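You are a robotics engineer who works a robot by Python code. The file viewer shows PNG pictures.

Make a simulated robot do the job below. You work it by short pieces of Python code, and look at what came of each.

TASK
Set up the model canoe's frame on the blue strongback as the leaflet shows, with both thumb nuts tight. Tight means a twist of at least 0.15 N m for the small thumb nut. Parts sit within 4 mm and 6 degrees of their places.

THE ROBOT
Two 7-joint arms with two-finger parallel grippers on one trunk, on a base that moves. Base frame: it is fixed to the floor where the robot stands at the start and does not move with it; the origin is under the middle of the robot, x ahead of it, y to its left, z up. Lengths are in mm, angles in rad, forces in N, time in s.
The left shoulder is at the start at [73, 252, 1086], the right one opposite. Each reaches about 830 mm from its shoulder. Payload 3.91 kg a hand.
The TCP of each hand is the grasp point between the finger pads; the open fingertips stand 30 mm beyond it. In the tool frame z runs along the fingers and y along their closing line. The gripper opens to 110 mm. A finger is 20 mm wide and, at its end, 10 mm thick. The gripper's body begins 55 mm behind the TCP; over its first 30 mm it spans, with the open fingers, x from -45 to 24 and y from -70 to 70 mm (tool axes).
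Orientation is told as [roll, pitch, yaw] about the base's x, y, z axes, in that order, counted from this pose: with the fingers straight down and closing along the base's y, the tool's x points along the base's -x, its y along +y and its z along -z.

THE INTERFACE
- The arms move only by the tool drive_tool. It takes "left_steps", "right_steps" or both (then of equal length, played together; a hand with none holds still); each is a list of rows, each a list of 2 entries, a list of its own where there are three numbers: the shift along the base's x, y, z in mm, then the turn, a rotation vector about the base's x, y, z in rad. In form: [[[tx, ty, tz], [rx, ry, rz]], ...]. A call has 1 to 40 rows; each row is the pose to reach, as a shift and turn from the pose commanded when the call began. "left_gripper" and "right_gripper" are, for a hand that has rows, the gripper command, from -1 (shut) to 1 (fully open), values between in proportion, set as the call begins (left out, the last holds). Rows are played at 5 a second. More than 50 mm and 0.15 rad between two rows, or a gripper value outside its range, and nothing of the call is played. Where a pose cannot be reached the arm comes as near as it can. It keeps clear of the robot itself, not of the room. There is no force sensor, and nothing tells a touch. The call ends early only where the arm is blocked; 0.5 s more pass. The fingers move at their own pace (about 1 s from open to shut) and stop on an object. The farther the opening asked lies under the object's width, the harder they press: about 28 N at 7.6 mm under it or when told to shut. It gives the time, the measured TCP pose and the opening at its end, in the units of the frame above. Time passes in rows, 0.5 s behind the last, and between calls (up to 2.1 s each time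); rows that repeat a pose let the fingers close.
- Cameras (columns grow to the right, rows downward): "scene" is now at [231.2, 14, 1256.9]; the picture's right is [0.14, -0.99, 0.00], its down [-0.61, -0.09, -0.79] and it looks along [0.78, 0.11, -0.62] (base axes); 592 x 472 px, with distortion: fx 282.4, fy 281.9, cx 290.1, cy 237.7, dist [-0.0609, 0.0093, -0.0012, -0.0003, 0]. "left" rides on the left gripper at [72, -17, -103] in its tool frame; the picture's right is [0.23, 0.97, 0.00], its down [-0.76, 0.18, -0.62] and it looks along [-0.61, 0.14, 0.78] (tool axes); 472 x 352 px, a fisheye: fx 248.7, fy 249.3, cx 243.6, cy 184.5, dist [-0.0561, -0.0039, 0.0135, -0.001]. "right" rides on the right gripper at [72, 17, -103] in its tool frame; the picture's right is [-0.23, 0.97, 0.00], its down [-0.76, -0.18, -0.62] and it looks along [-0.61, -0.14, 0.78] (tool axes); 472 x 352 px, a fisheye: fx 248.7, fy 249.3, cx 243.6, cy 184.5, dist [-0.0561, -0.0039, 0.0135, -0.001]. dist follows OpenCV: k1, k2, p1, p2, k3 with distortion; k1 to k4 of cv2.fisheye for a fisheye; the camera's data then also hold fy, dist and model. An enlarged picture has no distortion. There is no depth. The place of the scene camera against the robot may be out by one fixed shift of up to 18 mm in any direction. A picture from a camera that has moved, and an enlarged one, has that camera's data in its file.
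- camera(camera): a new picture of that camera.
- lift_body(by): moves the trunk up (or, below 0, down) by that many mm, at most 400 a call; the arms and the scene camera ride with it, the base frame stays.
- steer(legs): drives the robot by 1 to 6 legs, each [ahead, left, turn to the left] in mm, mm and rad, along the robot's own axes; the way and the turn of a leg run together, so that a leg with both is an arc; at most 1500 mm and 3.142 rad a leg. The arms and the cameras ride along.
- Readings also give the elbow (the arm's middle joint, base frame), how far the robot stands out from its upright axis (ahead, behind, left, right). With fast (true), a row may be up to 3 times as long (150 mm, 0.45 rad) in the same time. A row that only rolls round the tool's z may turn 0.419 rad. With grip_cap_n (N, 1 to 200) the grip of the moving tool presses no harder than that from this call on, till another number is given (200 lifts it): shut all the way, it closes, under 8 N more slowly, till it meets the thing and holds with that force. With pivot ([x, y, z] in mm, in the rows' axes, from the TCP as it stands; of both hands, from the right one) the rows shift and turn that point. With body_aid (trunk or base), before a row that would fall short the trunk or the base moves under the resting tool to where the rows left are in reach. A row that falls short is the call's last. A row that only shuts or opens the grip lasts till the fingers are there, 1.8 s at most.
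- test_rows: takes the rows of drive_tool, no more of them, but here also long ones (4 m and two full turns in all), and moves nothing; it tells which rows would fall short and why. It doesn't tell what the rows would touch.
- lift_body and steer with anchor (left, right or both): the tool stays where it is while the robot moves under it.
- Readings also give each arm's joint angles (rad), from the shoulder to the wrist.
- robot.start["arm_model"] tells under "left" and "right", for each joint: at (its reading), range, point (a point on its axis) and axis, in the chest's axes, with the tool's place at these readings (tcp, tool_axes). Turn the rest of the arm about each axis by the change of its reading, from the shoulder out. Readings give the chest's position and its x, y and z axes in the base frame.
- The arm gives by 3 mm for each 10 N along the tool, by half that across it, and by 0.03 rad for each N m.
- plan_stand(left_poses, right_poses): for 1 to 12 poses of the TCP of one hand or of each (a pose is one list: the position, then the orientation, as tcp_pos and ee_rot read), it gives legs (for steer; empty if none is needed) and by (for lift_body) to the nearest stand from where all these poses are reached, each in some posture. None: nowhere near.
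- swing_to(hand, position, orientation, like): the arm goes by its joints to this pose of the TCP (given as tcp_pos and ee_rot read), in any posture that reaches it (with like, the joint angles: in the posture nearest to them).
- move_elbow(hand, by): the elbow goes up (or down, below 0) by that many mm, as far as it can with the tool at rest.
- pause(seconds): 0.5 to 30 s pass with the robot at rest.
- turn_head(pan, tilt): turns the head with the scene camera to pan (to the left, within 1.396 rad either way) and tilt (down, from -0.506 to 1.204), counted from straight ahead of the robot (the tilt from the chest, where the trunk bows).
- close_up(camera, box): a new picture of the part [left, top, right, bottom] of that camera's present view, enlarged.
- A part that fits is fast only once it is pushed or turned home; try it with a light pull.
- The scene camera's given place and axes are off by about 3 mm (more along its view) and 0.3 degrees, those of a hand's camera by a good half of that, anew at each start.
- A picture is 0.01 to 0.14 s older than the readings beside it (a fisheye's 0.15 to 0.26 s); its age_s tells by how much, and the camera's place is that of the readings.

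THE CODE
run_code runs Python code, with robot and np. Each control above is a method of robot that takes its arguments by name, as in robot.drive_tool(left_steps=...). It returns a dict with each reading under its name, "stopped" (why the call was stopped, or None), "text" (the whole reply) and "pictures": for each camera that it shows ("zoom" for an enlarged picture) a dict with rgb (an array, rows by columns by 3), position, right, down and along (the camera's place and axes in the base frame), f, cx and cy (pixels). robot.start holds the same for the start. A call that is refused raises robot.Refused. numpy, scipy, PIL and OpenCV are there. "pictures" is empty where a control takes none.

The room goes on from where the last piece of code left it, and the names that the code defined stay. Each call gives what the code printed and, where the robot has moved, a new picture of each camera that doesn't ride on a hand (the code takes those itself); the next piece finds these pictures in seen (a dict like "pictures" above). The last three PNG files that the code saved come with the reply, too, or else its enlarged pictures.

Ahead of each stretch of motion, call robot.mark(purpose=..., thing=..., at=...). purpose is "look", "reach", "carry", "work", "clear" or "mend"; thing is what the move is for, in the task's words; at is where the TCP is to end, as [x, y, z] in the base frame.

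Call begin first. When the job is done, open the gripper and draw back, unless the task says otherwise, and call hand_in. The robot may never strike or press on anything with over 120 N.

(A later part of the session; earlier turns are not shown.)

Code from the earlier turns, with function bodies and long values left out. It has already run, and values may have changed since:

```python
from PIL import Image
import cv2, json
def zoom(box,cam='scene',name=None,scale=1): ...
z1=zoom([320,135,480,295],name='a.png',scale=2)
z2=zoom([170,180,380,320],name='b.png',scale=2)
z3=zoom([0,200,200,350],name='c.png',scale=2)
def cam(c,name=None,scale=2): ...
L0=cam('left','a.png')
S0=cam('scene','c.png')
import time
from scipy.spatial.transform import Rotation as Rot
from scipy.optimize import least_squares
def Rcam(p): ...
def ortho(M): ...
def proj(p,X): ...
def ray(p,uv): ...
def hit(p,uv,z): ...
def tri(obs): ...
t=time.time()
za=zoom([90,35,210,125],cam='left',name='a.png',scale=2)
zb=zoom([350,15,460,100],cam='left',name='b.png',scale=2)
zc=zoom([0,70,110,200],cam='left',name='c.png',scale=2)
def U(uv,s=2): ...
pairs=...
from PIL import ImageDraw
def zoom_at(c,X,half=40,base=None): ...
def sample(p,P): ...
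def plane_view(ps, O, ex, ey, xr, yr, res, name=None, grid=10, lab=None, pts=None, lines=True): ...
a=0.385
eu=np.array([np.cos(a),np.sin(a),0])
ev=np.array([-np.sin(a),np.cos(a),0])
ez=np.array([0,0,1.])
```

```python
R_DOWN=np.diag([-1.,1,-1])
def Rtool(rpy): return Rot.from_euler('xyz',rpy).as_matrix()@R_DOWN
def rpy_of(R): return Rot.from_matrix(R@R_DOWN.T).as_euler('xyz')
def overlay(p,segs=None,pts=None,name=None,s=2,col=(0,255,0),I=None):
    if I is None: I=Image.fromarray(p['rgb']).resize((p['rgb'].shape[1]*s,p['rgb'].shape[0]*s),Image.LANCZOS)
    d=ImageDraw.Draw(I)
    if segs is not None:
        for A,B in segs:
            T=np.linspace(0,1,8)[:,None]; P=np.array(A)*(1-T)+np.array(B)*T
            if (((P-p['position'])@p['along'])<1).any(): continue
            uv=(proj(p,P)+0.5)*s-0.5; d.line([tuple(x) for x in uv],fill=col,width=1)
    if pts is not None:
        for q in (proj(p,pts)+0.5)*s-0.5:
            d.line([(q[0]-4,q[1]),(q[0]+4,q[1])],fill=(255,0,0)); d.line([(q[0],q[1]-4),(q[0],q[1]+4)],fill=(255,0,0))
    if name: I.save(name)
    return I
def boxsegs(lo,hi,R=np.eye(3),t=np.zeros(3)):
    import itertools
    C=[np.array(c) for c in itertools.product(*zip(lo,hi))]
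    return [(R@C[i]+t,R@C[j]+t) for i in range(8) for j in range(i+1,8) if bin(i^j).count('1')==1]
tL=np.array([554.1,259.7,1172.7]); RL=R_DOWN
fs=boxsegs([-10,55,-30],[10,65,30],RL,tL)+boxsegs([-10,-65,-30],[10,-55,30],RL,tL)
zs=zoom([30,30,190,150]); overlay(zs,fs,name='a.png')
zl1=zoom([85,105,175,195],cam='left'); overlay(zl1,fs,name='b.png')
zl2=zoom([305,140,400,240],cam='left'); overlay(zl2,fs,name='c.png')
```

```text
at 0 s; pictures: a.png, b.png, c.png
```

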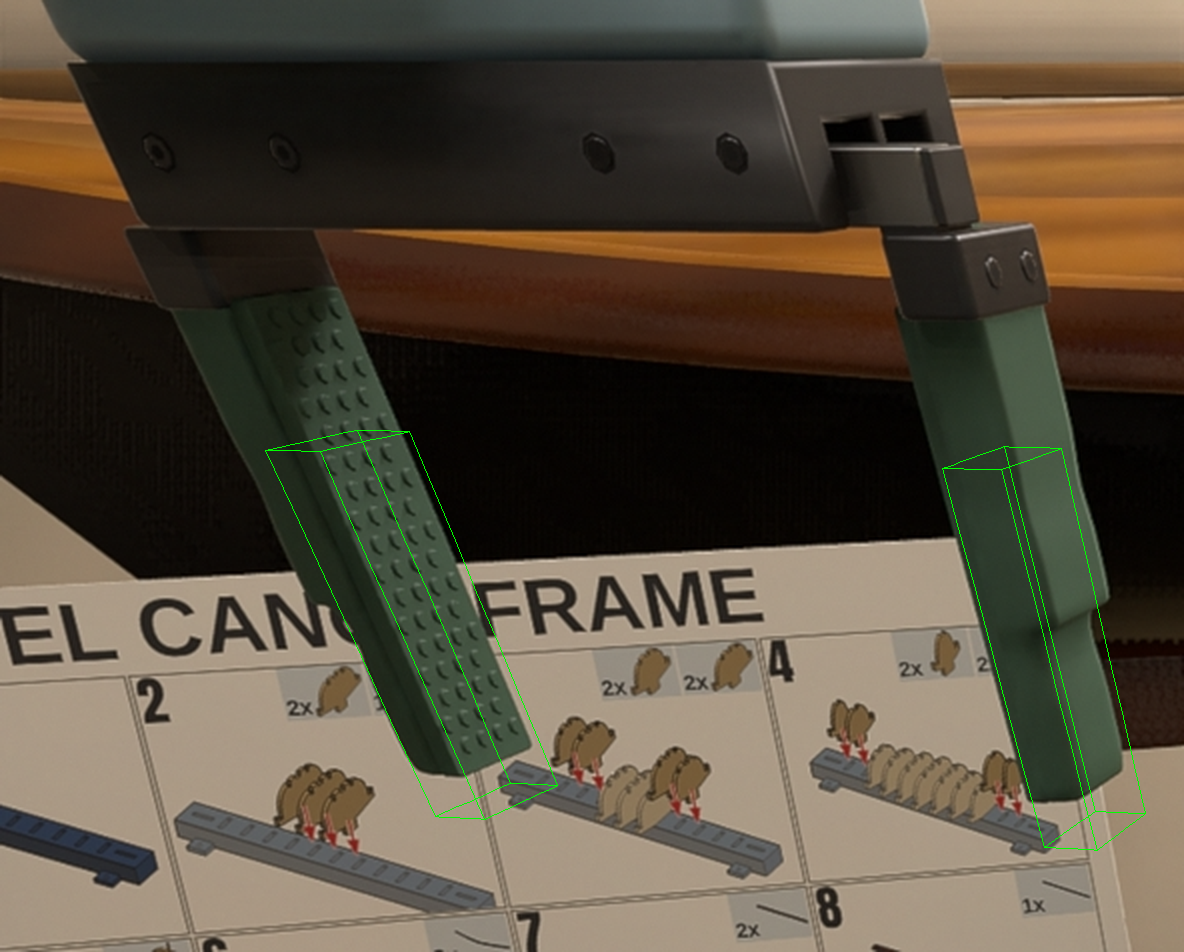

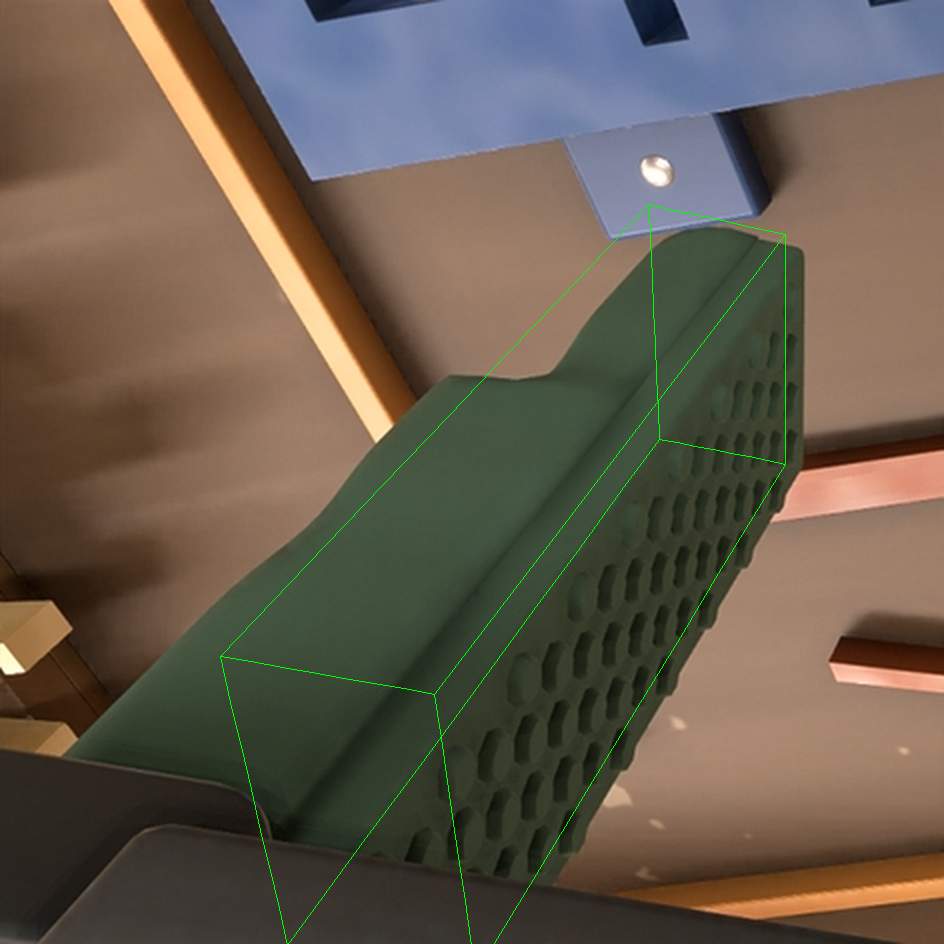

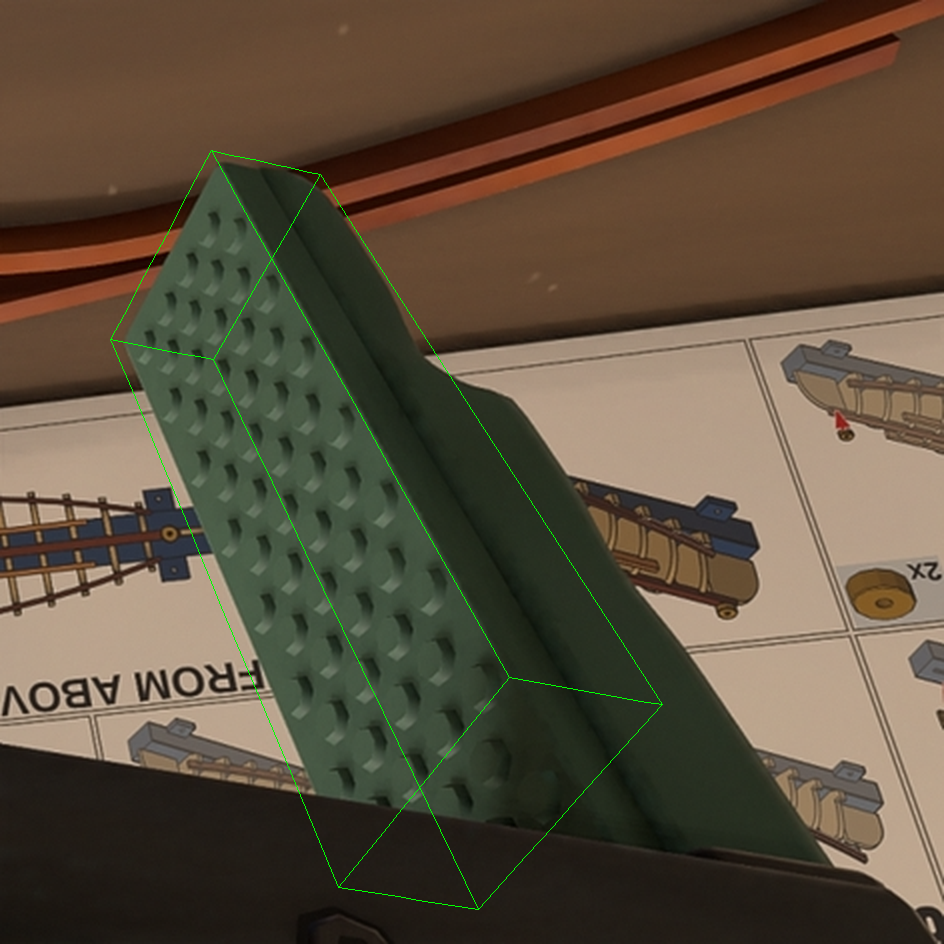

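```python
zz=zoom([0,0,200,120],cam='left',name='a.png',scale=2); print(zz['f'],zz['cx'],zz['cy'])
print(hit(zc,U([[745,235],[880,282]]),20))
def W(u,w,z): return u*eu-w*ev+z*ez
def pose(u,w,z,yaw): return list(map(float,W(u,w,z)))+[0,0,float(yaw)]
for yr in (a+np.pi/2,a-np.pi/2):
  for ys in (a,):
    P=[pose(935,460,1060,yr),pose(935,460,960,yr),pose(515,460,960,yr),pose(600,-370,990,ys),pose(600,-370,1030,ys),pose(600,130,990,ys)]
    try: print(yr,ys,robot.plan_stand(right_poses=P)['text'])
    except Exception as e: print(e)
```

```text
240.5 515.6 515.6
[[ 116.11 -112.62   20.  ]
 [ 109.97  119.22   20.  ]]
1.9557963267948966 0.385 legs: None
by: None
-1.1857963267948965 0.385 legs: None
by: None
at 0 s; pictures: scene, a.png
```

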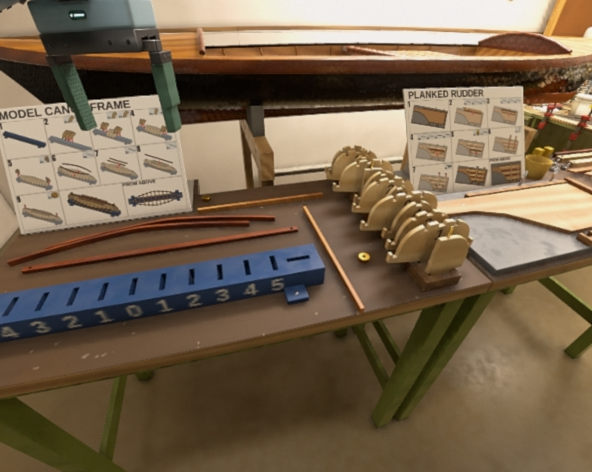

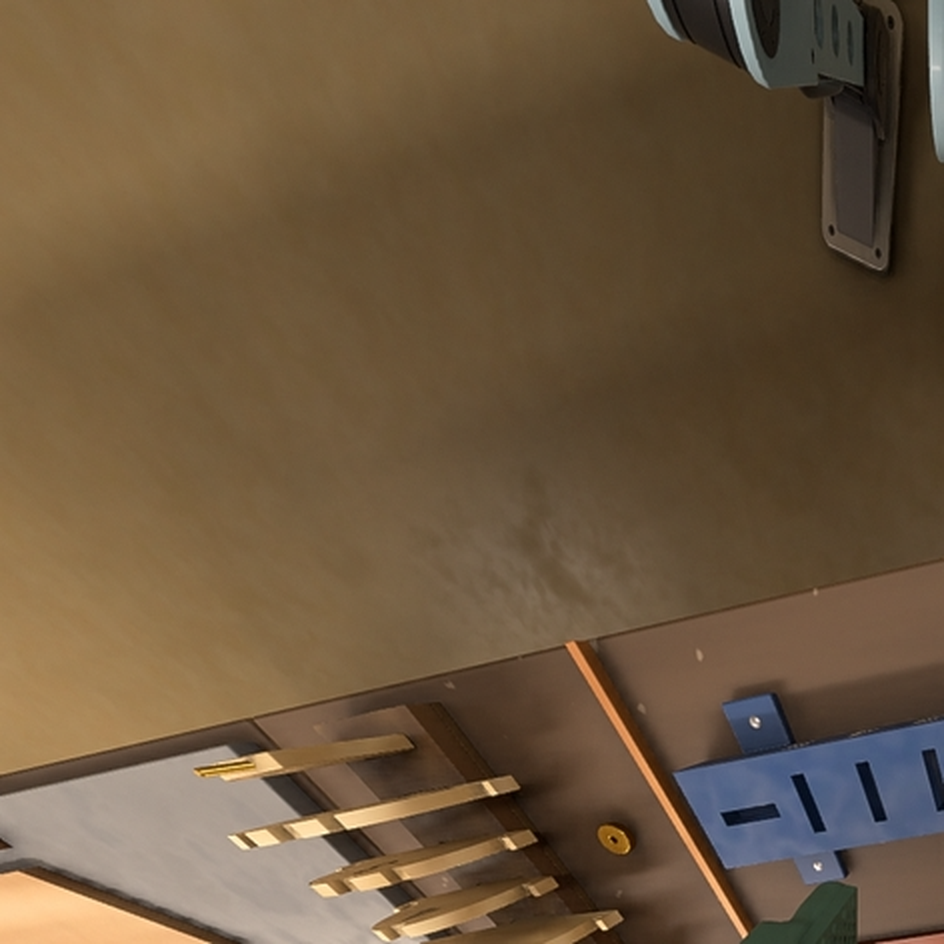

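```python
AM=robot.start['arm_model']
def fk(side,q,full=False):
    m=AM[side]; R=np.eye(3); t=np.zeros(3); pts=[]; axs=[]
    for i in range(7):
        p=np.array(m['point'][i]); ax=np.array(m['axis'][i]); ax=ax/np.linalg.norm(ax)
        pts.append(R@p+t); axs.append(R@ax)
        th=q[i]-m['at'][i]; K=np.array([[0,-ax[2],ax[1]],[ax[2],0,-ax[0]],[-ax[1],ax[0],0]])
        Ri=np.eye(3)+np.sin(th)*K+(1-np.cos(th))*K@K
        t=R@(p-Ri@p)+t; R=R@Ri
    P=R@np.array(m['tcp'])+t; Rt=R@np.array(m['tool_axes']).T
    return (P,Rt,np.array(pts),np.array(axs)) if full else (P,Rt)
def ik(side,P,Rt,q0,it=60,margin=0.03):
    rg=np.array(AM[side]['range']); q=np.array(q0,float)
    for k in range(it):
        p,R,pts,axs=fk(side,q,True)
        e=np.r_[(P-p)/300,Rot.from_matrix(Rt@R.T).as_rotvec()]
        if np.linalg.norm(e)<5e-4: return q,True
        J=np.vstack([np.cross(axs,p-pts).T/300,axs.T])
        free=np.ones(7)
        for _ in range(3):
            Jf=J*free; dq=Jf.T@np.linalg.solve(Jf@Jf.T+1e-3*np.eye(6),e)
            bad=((q<=rg[:,0]+margin+1e-9)&(dq<0))|((q>=rg[:,1]-margin-1e-9)&(dq>0))
            if not bad.any(): break
            free[bad]=0
        n=np.abs(dq).max()
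        if n>0.3: dq*=0.3/n
        q=np.clip(q+dq,rg[:,0]+margin,rg[:,1]-margin)
    return q,False
st=robot.start
print(fk('right',st['right_joint angles']))
CH0=np.array(st['chest position']); CR0=np.array(st['chest axes']).T
def chest_at(ub,wb,h):
    Rz=Rot.from_euler('z',a+h).as_matrix(); return W(ub,wb,0)+Rz@CH0, Rz@CR0
def reach(side,stand,u,w,z,yaw,q0):
    c,R=chest_at(*stand); return ik(side,R.T@(W(u,w,z)-c),R.T@Rtool([0,0,a+yaw]),q0)
qR=np.array(st['right_joint angles']); qL=np.array(st['left_joint angles'])
for stand in [(260,0,0),(260,-50,0),(260,50,0),(260,100,0),(260,100,0.3),(260,150,0.3)]:
    print(stand)
    for yaw,lst in [(np.pi/2,[(935,460,960),(935,460,1060),(515,460,960),(515,460,1060)]),(-np.pi/2,[(935,460,960),(935,460,1060),(515,460,960),(515,460,1060)]),(0,[(600,130,990),(600,-120,990),(600,-220,990),(600,-320,990),(600,-370,990),(600,-420,990)])]:
        out=[]
        for t in lst:
            q,ok=reach('right',stand,*t,yaw,qR); out.append(int(ok))
        print('  ',round(yaw,2),out,q)
```

```text
(array([ 259.29, -479.87,  177.52]), array([[-0.86, -0.  ,  0.51],
       [ 0.  ,  1.  ,  0.  ],
       [-0.51,  0.  , -0.86]]))
(260, 0, 0)
   1.57 [0, 0, 1, 1] [ 1.64  1.99 -0.63  2.29  2.06 -1.82 -1.12]
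   -1.57 [0, 0, 1, 1] [ 1.19  2.42 -0.53  2.29  2.25 -1.37  1.73]
   0 [1, 0, 0, 0, 0, 0] [-0.68  2.54  1.68  1.92  1.53 -1.19  2.61]
(260, -50, 0)
   1.57 [0, 0, 1, 1] [ 1.66  2.04 -0.73  2.16  1.99 -1.82 -1.32]
   -1.57 [0, 0, 1, 1] [ 1.22  2.38 -0.63  2.16  2.19 -1.42  1.6 ]
   0 [1, 0, 0, 0, 0, 0] [-0.69  2.54  1.67  1.94  1.56 -1.2   2.55]
(260, 50, 0)
   1.57 [0, 0, 0, 1] [ 1.56  1.89 -0.46  2.39  2.13 -1.83 -0.9 ]
   -1.57 [0, 0, 0, 1] [ 1.13  2.45 -0.39  2.39  2.33 -1.31  1.85]
   0 [0, 0, 0, 0, 0, 0] [-0.68  2.54  1.68  1.91  1.51 -1.17  2.67]
(260, 100, 0)
   1.57 [0, 0, 0, 1] [ 1.18  1.68  0.04  2.47  2.19 -1.9  -0.59]
   -1.57 [0, 0, 0, 1] [ 1.04  2.49 -0.22  2.47  2.43 -1.24  1.97]
   0 [0, 0, 0, 0, 0, 0] [-0.68  2.54  1.68  1.9   1.48 -1.16  2.72]
(260, 100, 0.3)
   1.57 [1, 1, 0, 0] [ 2.03  2.25 -0.73  2.48  2.3  -1.98 -0.85]
   -1.57 [1, 1, 0, 0] [ 1.71  2.54 -0.67  2.48  2.32 -1.68  2.01]
   0 [1, 0, 0, 0, 0, 0] [-0.78  2.54  1.65  1.72  1.53 -1.27  2.6 ]
(260, 150, 0.3)
   1.57 [1, 1, 0, 0] [ 1.92  2.03 -0.53  2.48  2.43 -1.98 -0.58]
   -1.57 [1, 1, 0, 0] [ 1.51  2.54 -0.47  2.48  2.47 -1.59  2.1 ]
   0 [0, 0, 0, 0, 0, 0] [-0.79  2.54  1.65  1.69  1.51 -1.26  2.64]
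at 0 s; pictures: none, as the robot has not moved
```

```python
zr1=zoom([325,140,425,220],name='a.png',scale=2)
zr2=zoom([370,185,470,265],name='b.png',scale=2)
zr3=zoom([0,250,592,472],name='c.png',scale=2)
```

```text
at 0 s; pictures: a.png, b.png, c.png
```

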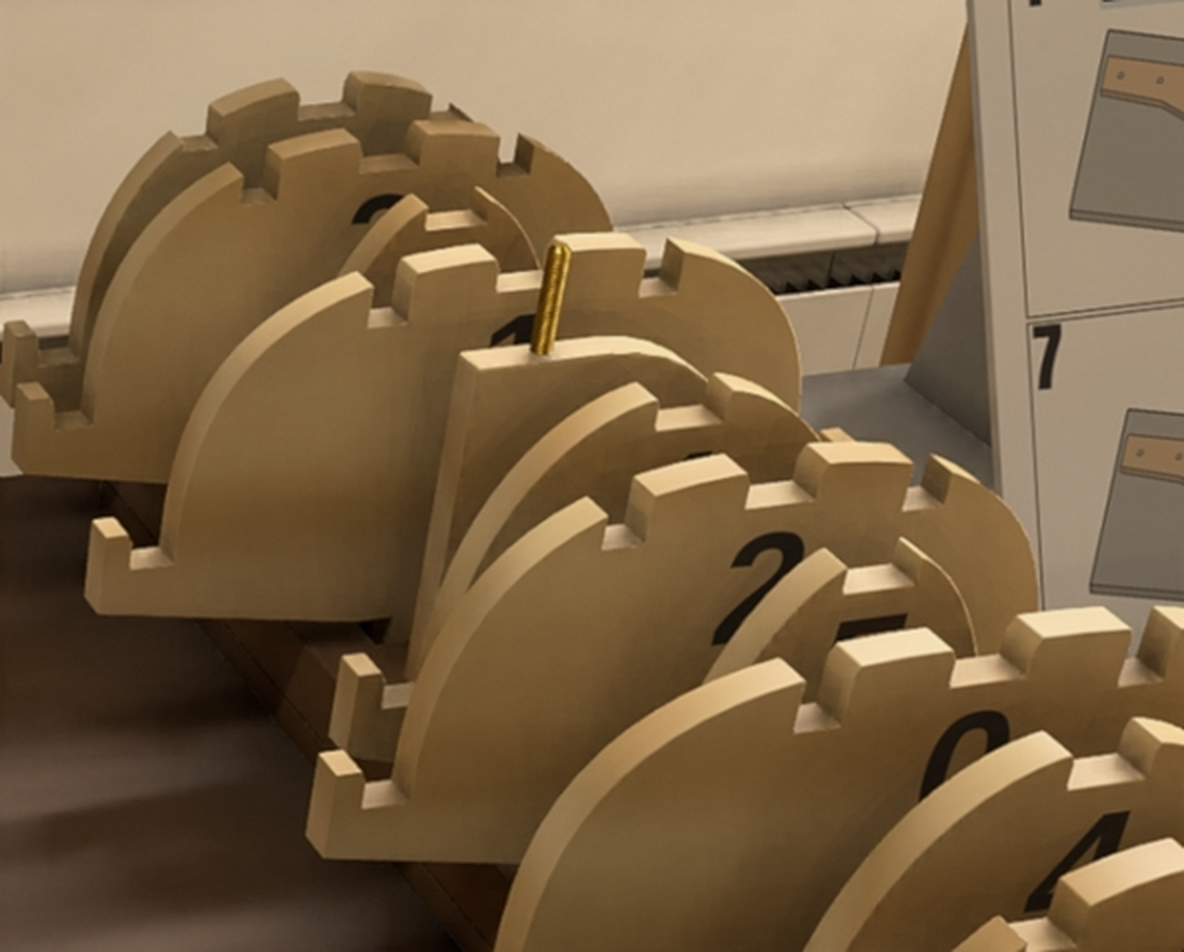

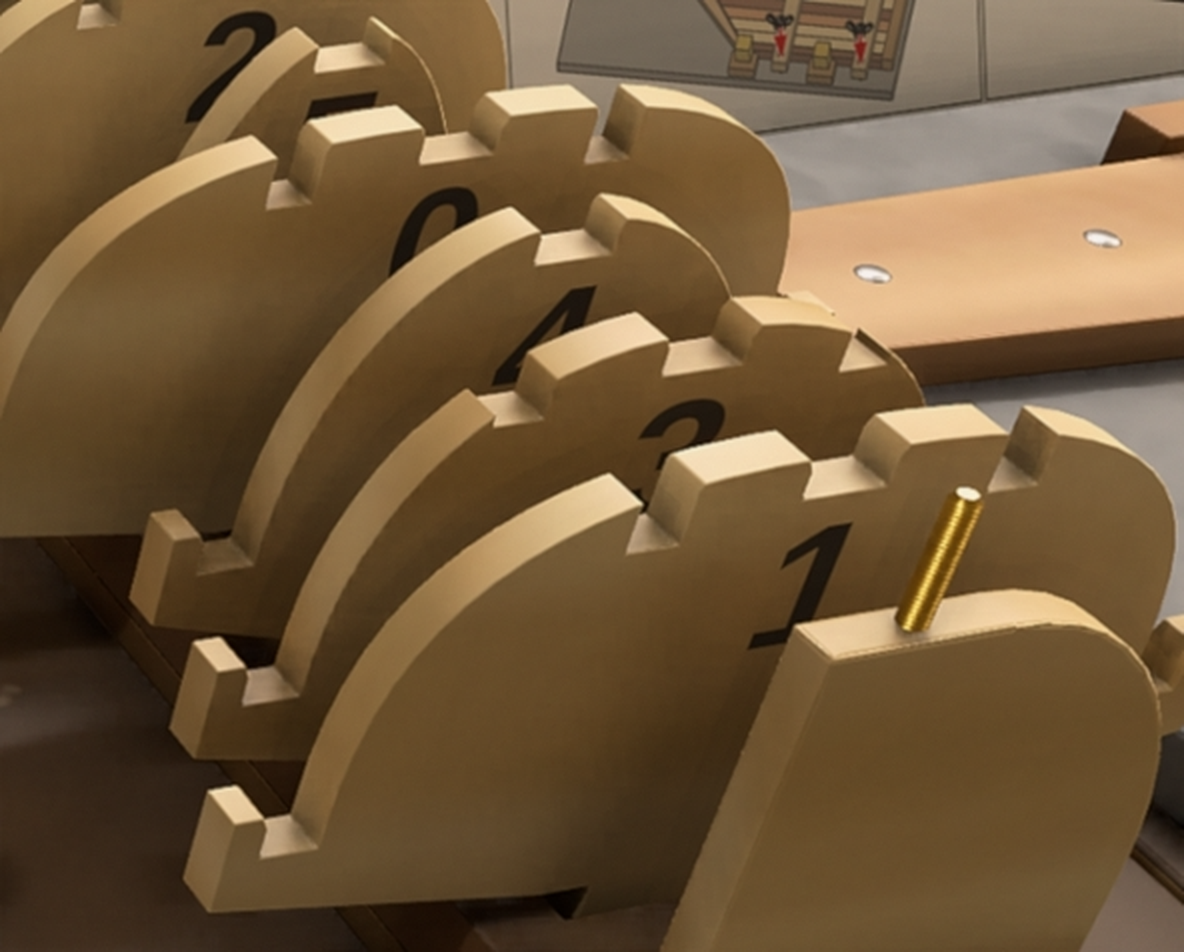

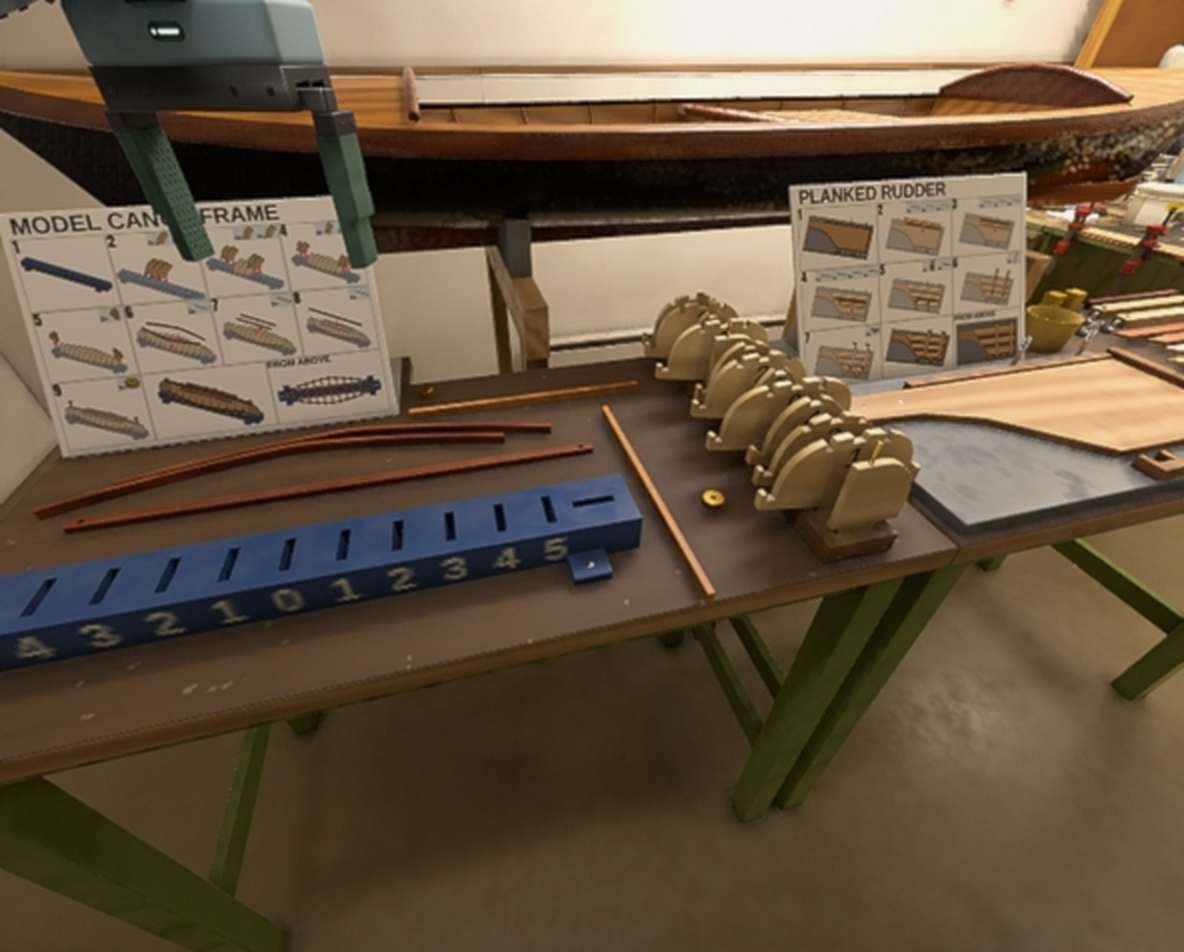

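```python
def wrist_ok(side,c,Rc,P,Rt):
    # sample the elbow circle: returns feasible swivels with joint angles
    pass
m=AM['right']
# closest points of the axes
def isect(ps,axs):
    A=np.zeros((3,3));b=np.zeros(3)
    for p,d in zip(ps,axs):
        d=np.array(d)/np.linalg.norm(d);M=np.eye(3)-np.outer(d,d);A+=M;b+=M@np.array(p)
    X=np.linalg.solve(A,b); return X,[np.linalg.norm(np.cross(X-np.array(p),d)) for p,d in zip(ps,axs)]
print(isect(m['point'][:3],m['axis'][:3]),isect(m['point'][4:],m['axis'][4:]),isect([m['point'][2],m['point'][4]],[m['axis'][2],m['axis'][4]]))
for q in ([0,0,0,0,0,0,0],[1.57,0,0,0,0,0,0],[0,1.57,0,0,0,0,0],[0,0,0,1.57,0,0,0],[0,0,0,1.57,0,1.57,0]):
    P,R,pts,axs=fk('right',q,True); print(q,P,pts[3],pts[5],R[:,0],R[:,2])
for x in (500,600,650,700,750):
  for z in (960,1060):
    r=robot.plan_stand(right_poses=[[x,-252,z,0,0,0]]); print(x,z,r['legs'],r['by'])
for y in (0,100,200,300):
    r=robot.plan_stand(right_poses=[[400,y,1000,0,0,0]]); print('y',y,r['legs'],r['by'])
```

```text
(array([  19.98, -252.  ,   -0.01]), [np.float64(0.01950274261501297), np.float64(0.0011676154058832679), np.float64(0.019568245292242603)]) (array([ 162.23, -479.99,  340.74]), [np.float64(0.030687709553941147), np.float64(0.05406734681408029), np.float64(0.05691667758858474)]) (array([-101.91, -576.19,  137.35]), [np.float64(0.0026115240039882807), np.float64(0.0026114496535482885)])
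[0, 0, 0, 0, 0, 0, 0] [  19.88 -252.05 -830.01] [  49.93 -251.95 -332.82] [  19.83 -252.02 -639.97] [-1.  0.  0.] [-0.  0. -1.]
[1.57, 0, 0, 0, 0, 0, 0] [ 850.01 -252.05   -0.78] [ 352.84 -251.95   29.67] [ 659.97 -252.02   -0.68] [-0.  0. -1.] [ 1.  0. -0.]
[0, 1.57, 0, 0, 0, 0, 0] [   19.96 -1082.01    -0.62] [  49.96 -584.82   -0.32] [  19.89 -891.97   -0.49] [-1. -0.  0.] [ 0. -1. -0.]
[0, 0, 0, 1.57, 0, 0, 0] [ 547.1  -252.11 -363.27] [  49.93 -251.95 -332.82] [ 357.06 -252.06 -363.17] [-0. -0. -1.] [ 1. -0. -0.]
[0, 0, 0, 1.57, 0, 1.57, 0] [ 357.31 -252.08 -173.13] [  49.93 -251.95 -332.82] [ 357.06 -252.06 -363.17] [ 1. -0. -0.] [0. 0. 1.]
500 960 [] 0.0
500 1060 [] 0.0
600 960 [[75.0, 0.0, 0.0]] 0.0
600 1060 [[75.0, 0.0, 0.0]] 0.0
650 960 [[75.0, 0.0, 0.0]] 0.0
650 1060 [[150.0, 0.0, 0.0]] 0.0
700 960 [[150.0, 0.0, 0.0]] 0.0
700 1060 [[150.0, 0.0, 0.0]] 0.0
750 960 [[225.0, 0.0, 0.0]] 0.0
750 1060 [[225.0, 0.0, 0.0]] 0.0
y 0 [] 0.0
y 100 [] 0.0
y 200 [[0.0, 75.0, 0.0]] 0.0
y 300 [[75.0, 75.0, 0.0], [0.0, 0.0, 0.262]] 0.0
at 0 s; pictures: scene
```

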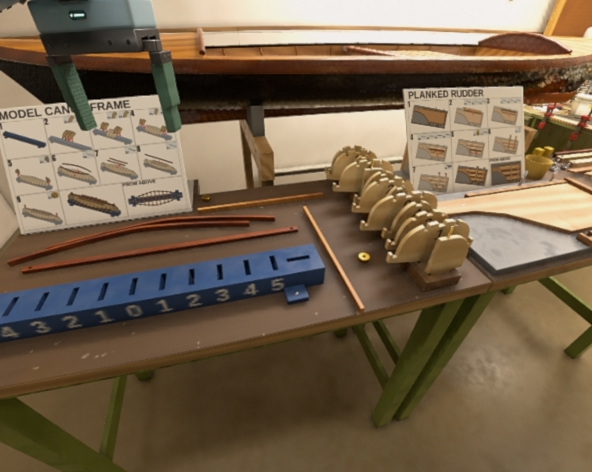

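```python
for s in ('right','left'):
    P,R,pts,axs=fk(s,np.zeros(7),True); print(s); print(axs); print(pts); print(R)
def wrap(x): return (x+np.pi)%(2*np.pi)-np.pi
def rx(t): c,s=np.cos(t),np.sin(t); return np.array([[1,0,0],[0,c,-s],[0,s,c]])
def ry(t): c,s=np.cos(t),np.sin(t); return np.array([[c,0,s],[0,1,0],[-s,0,c]])
def rz(t): c,s=np.cos(t),np.sin(t); return np.array([[c,-s,0],[s,c,0],[0,0,1]])
```

```text
right
[[ 0. -1.  0.]
 [-1.  0.  0.]
 [-0. -0. -1.]
 [-0. -1. -0.]
 [-0.  0. -1.]
 [-0. -1. -0.]
 [-0.  0. -1.]]
[[  20.   -182.      0.  ]
 [  20.   -252.      0.  ]
 [  19.95 -252.    -99.88]
 [  49.93 -251.95 -332.82]
 [  19.89 -252.01 -431.13]
 [  19.83 -252.02 -639.97]
 [  19.93 -252.05 -694.96]]
[[-1.  0. -0.]
 [ 0.  1.  0.]
 [ 0. -0. -1.]]
left
[[ 0. -1.  0.]
 [ 1.  0.  0.]
 [-0. -0.  1.]
 [-0. -1.  0.]
 [-0.  0.  1.]
 [ 0. -1. -0.]
 [-0.  0.  1.]]
[[  20.    182.      0.  ]
 [  20.    252.      0.  ]
 [  20.02  252.05  -99.81]
 [  50.01  252.06 -332.78]
 [  19.97  252.01 -431.14]
 [  19.96  252.01 -640.07]
 [  19.98  252.02 -695.09]]
[[-1. -0.  0.]
 [-0.  1. -0.]
 [-0. -0. -1.]]
at 0 s; pictures: none, as the robot has not moved
```

```python
E0=np.array([30,0,-332.8]); F0=np.array([-30,0,-307.2])
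def aik(side,P,Rt,ns=72):
    sg=-1 if side=='right' else 1
    S=np.array([20,252*sg,0.]); Wv=P-190*Rt[:,2]-S; d=np.linalg.norm(Wv)
    a1=np.linalg.norm(E0); a2=np.linalg.norm(F0)
    c=(d*d-a1*a1-a2*a2)/(2*a1*a2)
    if abs(c)>1: return np.zeros((0,7)),np.zeros(0),np.zeros((0,3))
    q4=np.arccos(c)+np.arctan2(30,332.8)+np.arctan2(30,307.2)
    v=E0+ry(-q4)@F0; n=Wv/d
    R0=Rot.align_vectors([n],[v/np.linalg.norm(v)])[0]
    Rs=Rot.from_rotvec(np.linspace(-np.pi,np.pi,ns,endpoint=False)[:,None]*n)*R0
    e=Rs.as_euler('YXZ'); Rw=(Rs*Rot.from_matrix(ry(-q4))).inv()*Rot.from_matrix(Rt@R_DOWN.T)
    w=Rw.as_euler('ZYZ'); out=[]; el=Rs.apply(E0)+S
    for ee in (e,np.c_[e[:,0]+np.pi,np.pi-e[:,1],e[:,2]+np.pi]):
        for ww in (w,np.c_[w[:,0]+np.pi,-w[:,1],w[:,2]+np.pi]):
            q=np.c_[-ee[:,0],sg*ee[:,1],sg*ee[:,2],np.full(ns,q4),sg*ww[:,0],-ww[:,1],sg*ww[:,2]]
            out.append(wrap(q))
    q=np.vstack(out); rg=np.array(AM[side]['range']); mg=np.minimum(q-rg[:,0],rg[:,1]-q).min(1)
    return q,mg,np.vstack([el]*4)
P,R=fk('right',qR); q,mg,el=aik('right',P,R,720); print(q[np.argmin(np.abs(q-qR).sum(1))],qR)
P,R=fk('left',qL); q,mg,el=aik('left',P,R,720); print(q[np.argmin(np.abs(q-qL).sum(1))],qL)
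def rmap(side,c,pitch,z,yaw,br=None):
    Rc=ry(pitch); print(side,'chest',c,pitch,'z',z,'yaw',yaw)
    ys=range(400,-801,-50); print('     '+' '.join('%4d'%y for y in ys))
    for x in range(700,199,-50):
        row=[]
        for y in ys:
            q,mg,el=aik(side,Rc.T@(np.array([x,y,z])-c),Rc.T@Rtool([0,0,yaw]),48)
            if len(q) and br is not None: mg=np.where(np.sign(q[:,5])==br,mg,-9)
            row.append('   .' if len(q)==0 or mg.max()<0 else '%4d'%(100*mg.max()))
        print('%4d '%x+' '.join(row))
import warnings; warnings.filterwarnings('ignore')
rmap('right',CH0,0.537,990,0,-1); rmap('right',CH0,0.537,990,0,1)
rmap('right',np.array([0,0,1260]),0,990,0,-1);rmap('right',np.array([0,0,1260]),0,990,0,1)
```

```text
[ 0.73  2.08  0.08  1.85  2.14 -1.69  0.28] [ 0.73  2.09  0.08  1.85  2.14 -1.69  0.28]
[ 2.6   0.61 -1.52  1.25 -1.27  2.01 -2.43] [ 2.6   0.61 -1.51  1.25 -1.27  2.01 -2.43]
right chest [  56.5    0.1 1096.3] 0.537 z 990 yaw 0
      400  350  300  250  200  150  100   50    0  -50 -100 -150 -200 -250 -300 -350 -400 -450 -500 -550 -600 -650 -700 -750 -800
 700    .    .    .    .    .    .    .    .    .    .    .   28   42   42   41   30    .    .    .    .    .    .    .    .    .
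 650    .    .    .    .    .    .    .    .   22   41   50   49   49   49   47   44   44   44   44    .    .    .    .    .    .
 600    .    .    .    .    .    .    .   26   42   49   48   48   48   46   43   41   43   42   40   50   39    .    .    .    .
 550    .    .    .    .    .    .   21   38   50   50   49   47   43   42   42   41   38   43   43   45   50   49    .    .    .
 500    .    .    .    .    .   12   30   45   47   47   47   47   45   41   37   43   49   50   50   51   52   49   46    .    .
 450    .    .    .    .    .   18   34   49   48   47   44   43   43   42   45   50   50   56   53   57   54   53   53   47    .
 400    .    .    .    .    3   20   36   50   50   48   41   35   30   29   30   34   41   49   54   56   57   54   57   53    .
 350    .    .    .    .    4   20   35   50   46   35   25   18   13   12   13   18   25   34   45   53   53   56   54   58   51
 300    .    .    .    .    3   18   32   47   33   21   11    3    .    .    .    2   10   20   32   47   50   50   52   54   56
 250    .    .    .    .    .   13   27   37   22    9    .    .    .    .    .    .    .    8   21   36   50   49   47   50   55
 200    .    .    .    .    .    8   21   29   14    0    .    .    .    .    .    .    .    .   13   28   45   46   46   47   52
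right chest [  56.5    0.1 1096.3] 0.537 z 990 yaw 0
      400  350  300  250  200  150  100   50    0  -50 -100 -150 -200 -250 -300 -350 -400 -450 -500 -550 -600 -650 -700 -750 -800
 700    .    .    .    .    .    .    .    .    .    .    .   18   20   14   19   19    .    .    .    .    .    .    .    .    .
 650    .    .    .    .    .    .    .    .   22   41   50   48   44   39   31   21   29   42   44    .    .    .    .    .    .
 600    .    .    .    .    .    .    .   26   42   49   48   48   48   46   43   35   24   30   40   50   39    .    .    .    .
 550    .    .    .    .    .    .   21   38   50   50   49   47   43   42   42   41   34   22   32   43   50   49    .    .    .
 500    .    .    .    .    .   12   30   45   47   47   47   47   45   41   37   43   40   28   26   37   49   47   46    .    .
 450    .    .    .    .    .   18   34   49   48   47   44   43   43   42   45   50   46   34   22   33   45   48   47   47    .
 400    .    .    .    .    3   20   36   50   50   48   41   35   30   29   30   34   41   36   22   31   43   49   47   49    .
 350    .    .    .    .    4   20   35   50   46   35   25   18   13   12   13   18   25   34   23   30   43   50   47   48   55
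 300    .    .    .    .    3   18   32   47   33   21   11    3    .    .    .    2   10   20   21   32   46   50   48   47   56
 250    .    .    .    .    .   13   27   37   22    9    .    .    .    .    .    .    .    8   21   36   50   49   46   46   55
 200    .    .    .    .    .    8   21   29   14    0    .    .    .    .    .    .    .    .   13   28   45   46   46   47   52
right chest [   0    0 1260] 0 z 990 yaw 0
      400  350  300  250  200  150  100   50    0  -50 -100 -150 -200 -250 -300 -350 -400 -450 -500 -550 -600 -650 -700 -750 -800
 700    .    .    .    .    .    .    .    .    .    .    .    .    .    .    .    .    .    .    .    .    .    .    .    .    .
 650    .    .    .    .    .    .    .    .    .    .    .    .   41   46   42   20    .    .    .    .    .    .    .    .    .
 600    .    .    .    .    .    .    .    .   20   41   56   67   65   68   64   67   66   64   44    .    .    .    .    .    .
 550    .    .    .    .    .    .    .   26   43   57   68   65   68   67   66   69   64   67   66   65   36    .    .    .    .
 500    .    .    .    .    .    .   21   38   53   66   70   66   70   64   67   66   65   69   64   67   66   57    .    .    .
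 450    .    .    .    .    .   12   30   45   59   67   68   66   68   64   68   62   66   65   64   68   63   68   60    .    .
 400    .    .    .    .    .   18   34   48   62   68   59   53   49   47   49   52   58   60   65   60   64   68   65   52    .
 350    .    .    .    .    3   20   36   49   61   50   41   35   30   29   30   34   41   49   60   74   80   67   67   65    .
 300    .    .    .    .    4   20   35   48   46   34   25   18   13   12   13   17   24   34   45   59   75   82   84   77   67
 250    .    .    .    .    3   17   32   45   33   21   10    2    .    .    .    2    9   20   32   46   62   73   77   82   81
 200    .    .    .    .    .   13   27   37   22    8    .    .    .    .    .    .    .    8   21   36   52   70   71   72   81
right chest [   0    0 1260] 0 z 990 yaw 0
      400  350  300  250  200  150  100   50    0  -50 -100 -150 -200 -250 -300 -350 -400 -450 -500 -550 -600 -650 -700 -750 -800
 700    .    .    .    .    .    .    .    .    .    .    .    .    .    .    .    .    .    .    .    .    .    .    .    .    .
 650    .    .    .    .    .    .    .    .    .    .    .    .   17   12   17   14    .    .    .    .    .    .    .    .    .
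 600    .    .    .    .    .    .    .    .   20   41   56   54   48   41   31   21   30   42   44    .    .    .    .    .    .
 550    .    .    .    .    .    .    .   26   43   57   68   65   66   58   48   36   24   30   42   56   36    .    .    .    .
 500    .    .    .    .    .    .   21   38   53   66   70   66   70   64   61   49   36   27   36   46   60   57    .    .    .
 450    .    .    .    .    .   12   30   45   59   67   68   66   68   64   68   59   45   30   33   44   54   68   60    .    .
 400    .    .    .    .    .   18   34   48   62   68   59   53   49   47   49   52   52   37   31   42   52   64   65   52    .
 350    .    .    .    .    3   20   36   49   61   50   41   35   30   29   30   34   41   42   31   42   53   63   67   65    .
 300    .    .    .    .    4   20   35   48   46   34   25   18   13   12   13   17   24   34   33   43   55   63   67   67   62
 250    .    .    .    .    3   17   32   45   33   21   10    2    .    .    .    2    9   20   32   46   58   66   69   67   67
 200    .    .    .    .    .   13   27   37   22    8    .    .    .    .    .    .    .    8   21   36   52   70   71   70   70
at 0 s; pictures: none, as the robot has not moved
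```

```python
from scipy.ndimage import map_coordinates, gaussian_filter
CAL={'scene':np.zeros(6),'left':np.zeros(6),'right':np.zeros(6),'shift':np.zeros(3)}
HEAD=[0.0]
def tag(p,c):
    p['cam']=c; p['heading']=HEAD[0]; p['R0']=ortho(Rcam(p)); p['pos0']=np.array(p['position'],float); return p
def corr(p,cal=None):
    cal=cal or CAL; c=cal[p['cam']]; R=Rot.from_rotvec(c[3:]).as_matrix()@p['R0']
    pos=p['pos0']+p['R0'].T@c[:3]
    if p['cam']=='scene': pos=pos+rz(p['heading'])@cal['shift']
    q=dict(p); q['position']=pos; q['right'],q['down'],q['along']=R; return q
def Z(c,X,half=40,base=None):
    return tag(zoom_at(c,X,half,base),c)
def find_edges(p,segs,r=6,step=6,margin=0.12,thr=4,pol=None):
    # returns rows: seg index, t along the segment, u, v found, normal
    if 'g' not in p: p['g']=gaussian_filter(p['rgb'].astype(np.float32),(0.8,0.8,0))
    g=p['g']; H,Wd=g.shape[:2]; out=[]
    ss=np.arange(-r-1,r+1.01,0.5)
    for k,(A,B) in enumerate(segs):
        A=np.array(A,float);B=np.array(B,float)
        if min((A-p['position'])@p['along'],(B-p['position'])@p['along'])<5: continue
        ab=proj(p,[A,B]); L=np.linalg.norm(ab[1]-ab[0])
        if L<4: continue
        n=int(min(max(L/step,2),40)); T=np.linspace(margin,1-margin,n); uv=proj(p,A+T[:,None]*(B-A))
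        d=(ab[1]-ab[0])/L; nn=np.array([-d[1],d[0]])
        ok=(uv[:,0]>r+3)&(uv[:,0]<Wd-r-4)&(uv[:,1]>r+3)&(uv[:,1]<H-r-4)
        for t,c in zip(T[ok],uv[ok]):
            pts=c+ss[:,None]*nn
            prof=np.stack([sum(map_coordinates(g[...,ch],[pts[:,1]+o*d[1],pts[:,0]+o*d[0]],order=1) for o in (-1,0,1))/3 for ch in range(3)],1)
            df=prof[2:]-prof[:-2]; m=np.linalg.norm(df,axis=1)
            i=int(np.argmax(m))
            if m[i]<thr or i==0 or i==len(m)-1: continue
            den=m[i-1]-2*m[i]+m[i+1]; o=0.5*(m[i-1]-m[i+1])/den if den<0 else 0
            s=ss[i+1]+0.5*o; out.append((k,t,*(c+s*nn),*nn,m[i]))
    return np.array(out).reshape(-1,7)
def edge_res(p,segs,E):
    if len(E)==0: return np.zeros(0)
    S=np.array(segs,float); k=E[:,0].astype(int); X=S[k,0]+E[:,1:2]*(S[k,1]-S[k,0])
    return ((proj(p,X)-E[:,2:4])*E[:,4:6]).sum(1)
def sb_frame(s):
    R=rz(s[3]); return np.array(s[:3]),R   # R[:,0]=across (away from the robot), R[:,1]=along, to the left
def rect(cx,cy,hx,hy): 
    c=[(cx-hx,cy-hy),(cx+hx,cy-hy),(cx+hx,cy+hy),(cx-hx,cy+hy)]; return [(c[i],c[(i+1)%4]) for i in range(4)]
def sb_segs(s,which=None,outline=False):
    # s: x,y,z,yaw,pitch,slot len,slot width,stem centre,stem len,half width,half length
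    O,R=sb_frame(s); L=[]
    for i in range(-5,6):
        if which is None or i in which: L+=rect(0,i*s[4],s[5]/2,s[6]/2)
    for i in (-6,6):
        if which is None or i in which: L+=rect(0,np.sign(i)*s[7],s[6]/2,s[8]/2)
    if outline: L+=rect(0,0,s[9],s[10])
    A=np.array(L); return O+A[...,0:1]*R[:,0]+A[...,1:2]*R[:,1]
for p,c in ((za,'left'),(zb,'left'),(zc,'left'),(zl1,'left'),(zl2,'left'),(L0,'left'),(S0,'scene'),(zs,'scene'),(z2,'scene'),(z3,'scene'),(z1,'scene'),(zr1,'scene'),(zr2,'scene')): tag(p,c)
# first guess from the left camera alone, top at z=882
zt=882
c5=hit(za,U([[496,506],[527,501],[587,650],[556,654]]),zt); cs=hit(za,U([[314,602],[455,577],[469,612],[333,637]]),zt); co=hit(za,U([[192,499],[330,747]]),zt)
c5l=hit(zb,U([[354,708],[370,705],[338,791],[322,793]]),zt)
print(c5,cs,co,c5l)
A=c5.mean(0);B=c5l.mean(0); d=B-A; yaw=np.arctan2(-d[0],d[1]); print(np.linalg.norm(d),yaw)
SB=np.array([*(A+B)/2,yaw,np.linalg.norm(d)/10,41,9.5,np.linalg.norm(d)/2+np.linalg.norm(cs.mean(0)-A),np.linalg.norm(cs[1]-cs[0]),np.linalg.norm(co[1]-co[0])/2,np.linalg.norm(co.mean(0)-(A+B)/2)])
print(SB)
O,R=sb_frame(SB)
IM0=[Z('left',O+R[:,1]*v,32,L0) for v in (-290,-200,-100,0,100,200,290)]+[Z('scene',O+R[:,1]*v,50,S0) for v in (-280,-150,-20,120)]
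overlay(IM0[3],sb_segs(SB,outline=True),name='a.png'); overlay(IM0[8],sb_segs(SB,outline=True),name='b.png')
```

```text
[[593.27  86.55 882.  ]
 [589.92  95.24 882.  ]
 [628.13 110.59 882.  ]
 [631.51 101.33 882.  ]] [[632.5   31.74 882.  ]
 [615.65  73.35 882.  ]
 [624.89  76.51 882.  ]
 [641.79  35.71 882.  ]] [[611.12   2.48 882.  ]
 [677.74  29.54 882.  ]] [[402.89 549.65 882.  ]
 [399.76 557.31 882.  ]
 [437.44 573.87 882.  ]
 [440.52 565.19 882.  ]]
500.75148577696694 0.3903699454010342
[515.43 329.97 882.     0.39  50.08  41.     9.5  298.01  44.9   35.95 339.43]
at 0 s; pictures: a.png, b.png
```

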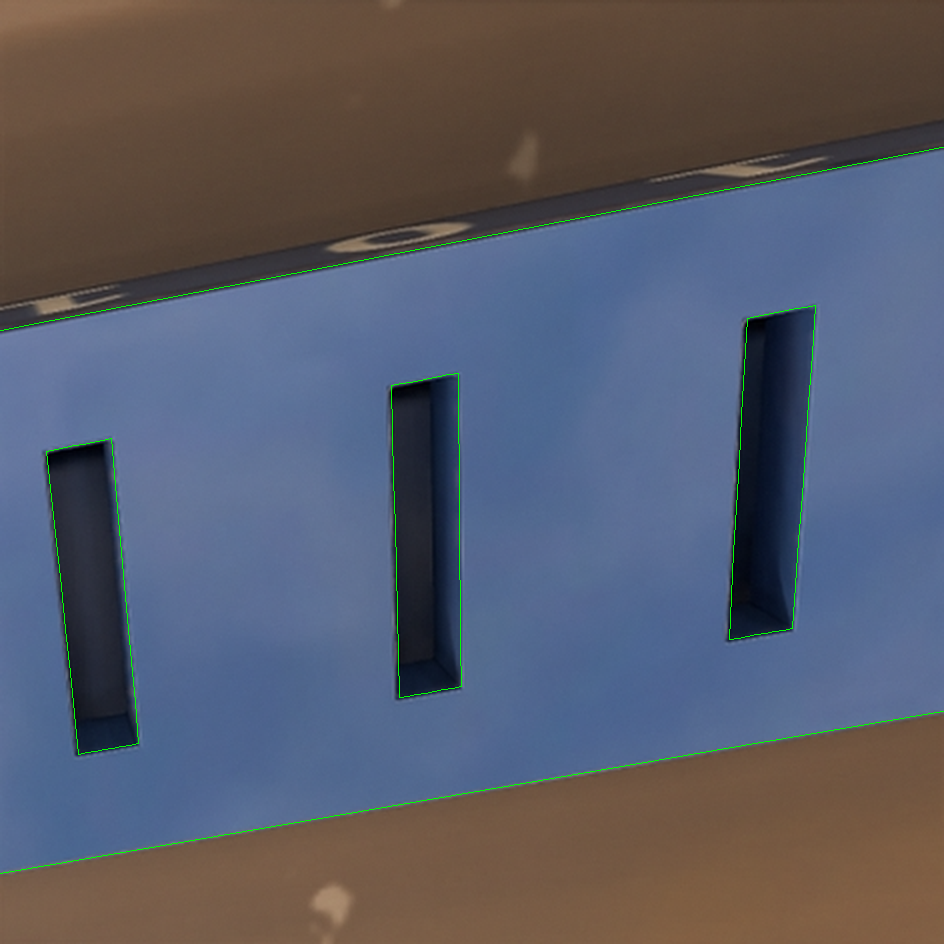

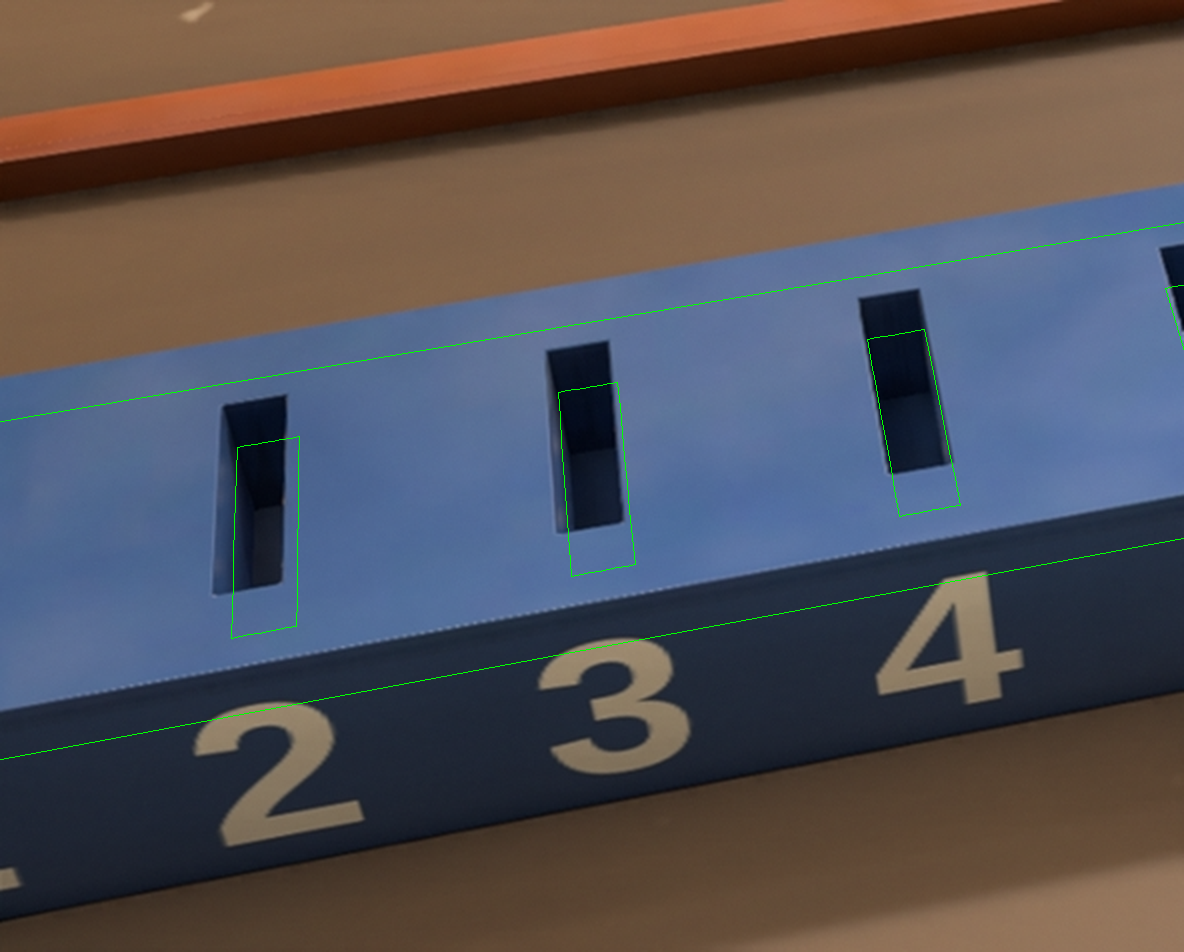

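```python
def unpack_cal(x): return {'scene':x[0:6],'left':x[6:12],'right':x[12:18],'shift':x[18:21]}
SIG=np.r_[[2,2,3.5],[0.004]*3,[1.3,1.3,2],[0.0025]*3,[1.3,1.3,2],[0.0025]*3,[8]*3]
FING=[(zs,tL+RL@[10,55,30],U((467,776))),(zs,tL+RL@[-10,55,30],U((531,746))),(zs,tL+RL@[10,-55,30],U((1032,799))),
      (zl1,tL+RL@[10,-55,30],U((801,248))),(zl1,tL+RL@[-10,-55,30],U((803,468))),(zl2,tL+RL@[10,55,30],U((221,162))),(zl2,tL+RL@[-10,55,30],U((125,343)))]
xc=np.zeros(21); xc[20]=-7
for it,r in enumerate([25,10,5,3]):
    cal=unpack_cal(xc)
    Es=[find_edges(corr(p,cal),sb_segs(SB,outline=True),r=(r if p['cam']=='scene' else min(r,5))) for p in IM0]
    def res(x):
        cal=unpack_cal(x[:21]); s=x[21:]; sg=sb_segs(s,outline=True); out=[x[:21]/SIG,[(s[4]-50)/0.02]]
        for p,E in zip(IM0,Es): out.append(edge_res(corr(p,cal),sg,E)/1.5)
        for p,X,uv in FING:
            q=corr(p,cal); d=(X-q['position'])@q['along']; out.append((proj(q,X)[0]-uv)*d/q['f']/0.7)
        return np.concatenate(out)
    sol=least_squares(res,np.r_[xc,SB],loss='soft_l1',x_scale=np.r_[SIG,1,1,1,0.003,np.ones(7)])
    xc=sol.x[:21]; SB=sol.x[21:]; print(r,len(sol.fun),np.median(np.abs(sol.fun)))
CAL.update(unpack_cal(xc)); 
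for k in CAL: print(k,CAL[k][:3],np.degrees(CAL[k][3:]))
print(np.round(SB,3).tolist(),sol.fun[-14:])
overlay(corr(IM0[8]),sb_segs(SB,outline=True),name='b.png')
for A,B in pairs:
    X,e=tri([(corr(za),U(A)),(corr(z2),U(B))]); print(X,np.round(e,1))
```

```text
25 1927 0.19807396553745368
10 2011 0.14246616148831678
5 2021 0.13985281842317587
3 2028 0.1349225697363442
scene [0.23 0.36 0.42] [-0.09  0.3  -0.06]
left [-0.4   0.02 -2.09] [-0.07  0.1  -0.04]
right [-0.  0.  0.] [-0. -0.  0.]
shift [-1.24 -4.34 -8.26] []
[514.157, 328.415, 883.872, 0.389, 49.998, 41.057, 9.997, 297.828, 44.943, 35.811, 339.629] [-1.88 -0.22  1.1  -0.75 -2.79  0.25  0.4  -0.21  0.    0.41 -1.32 -0.73 -1.75 -0.09]
[609.15   1.12 883.98] [0.1 0.1]
[676.19  27.62 883.28] [0.2 0.2]
[630.68  30.17 883.63] [0.1 0.1]
[613.72  72.06 884.09] [0.1 0.1]
[622.91  75.27 884.43] [0.2 0.2]
[640.31  33.73 883.54] [0.5 0.5]
[591.54  85.09 884.  ] [0.3 0.3]
[588.19  93.82 884.21] [0.3 0.3]
[626.2  109.33 883.92] [0.1 0.1]
[629.34 100.29 884.23] [0.2 0.2]
[569.28  48.38 850.61] [0.1 0.1]
[685.54 -78.69 853.75] [0.2 0.2]
[537.78   9.32 839.3 ] [0.2 0.2]
[581.97 -39.77 839.32] [0. 0.]
at 0 s; pictures: b.png
```

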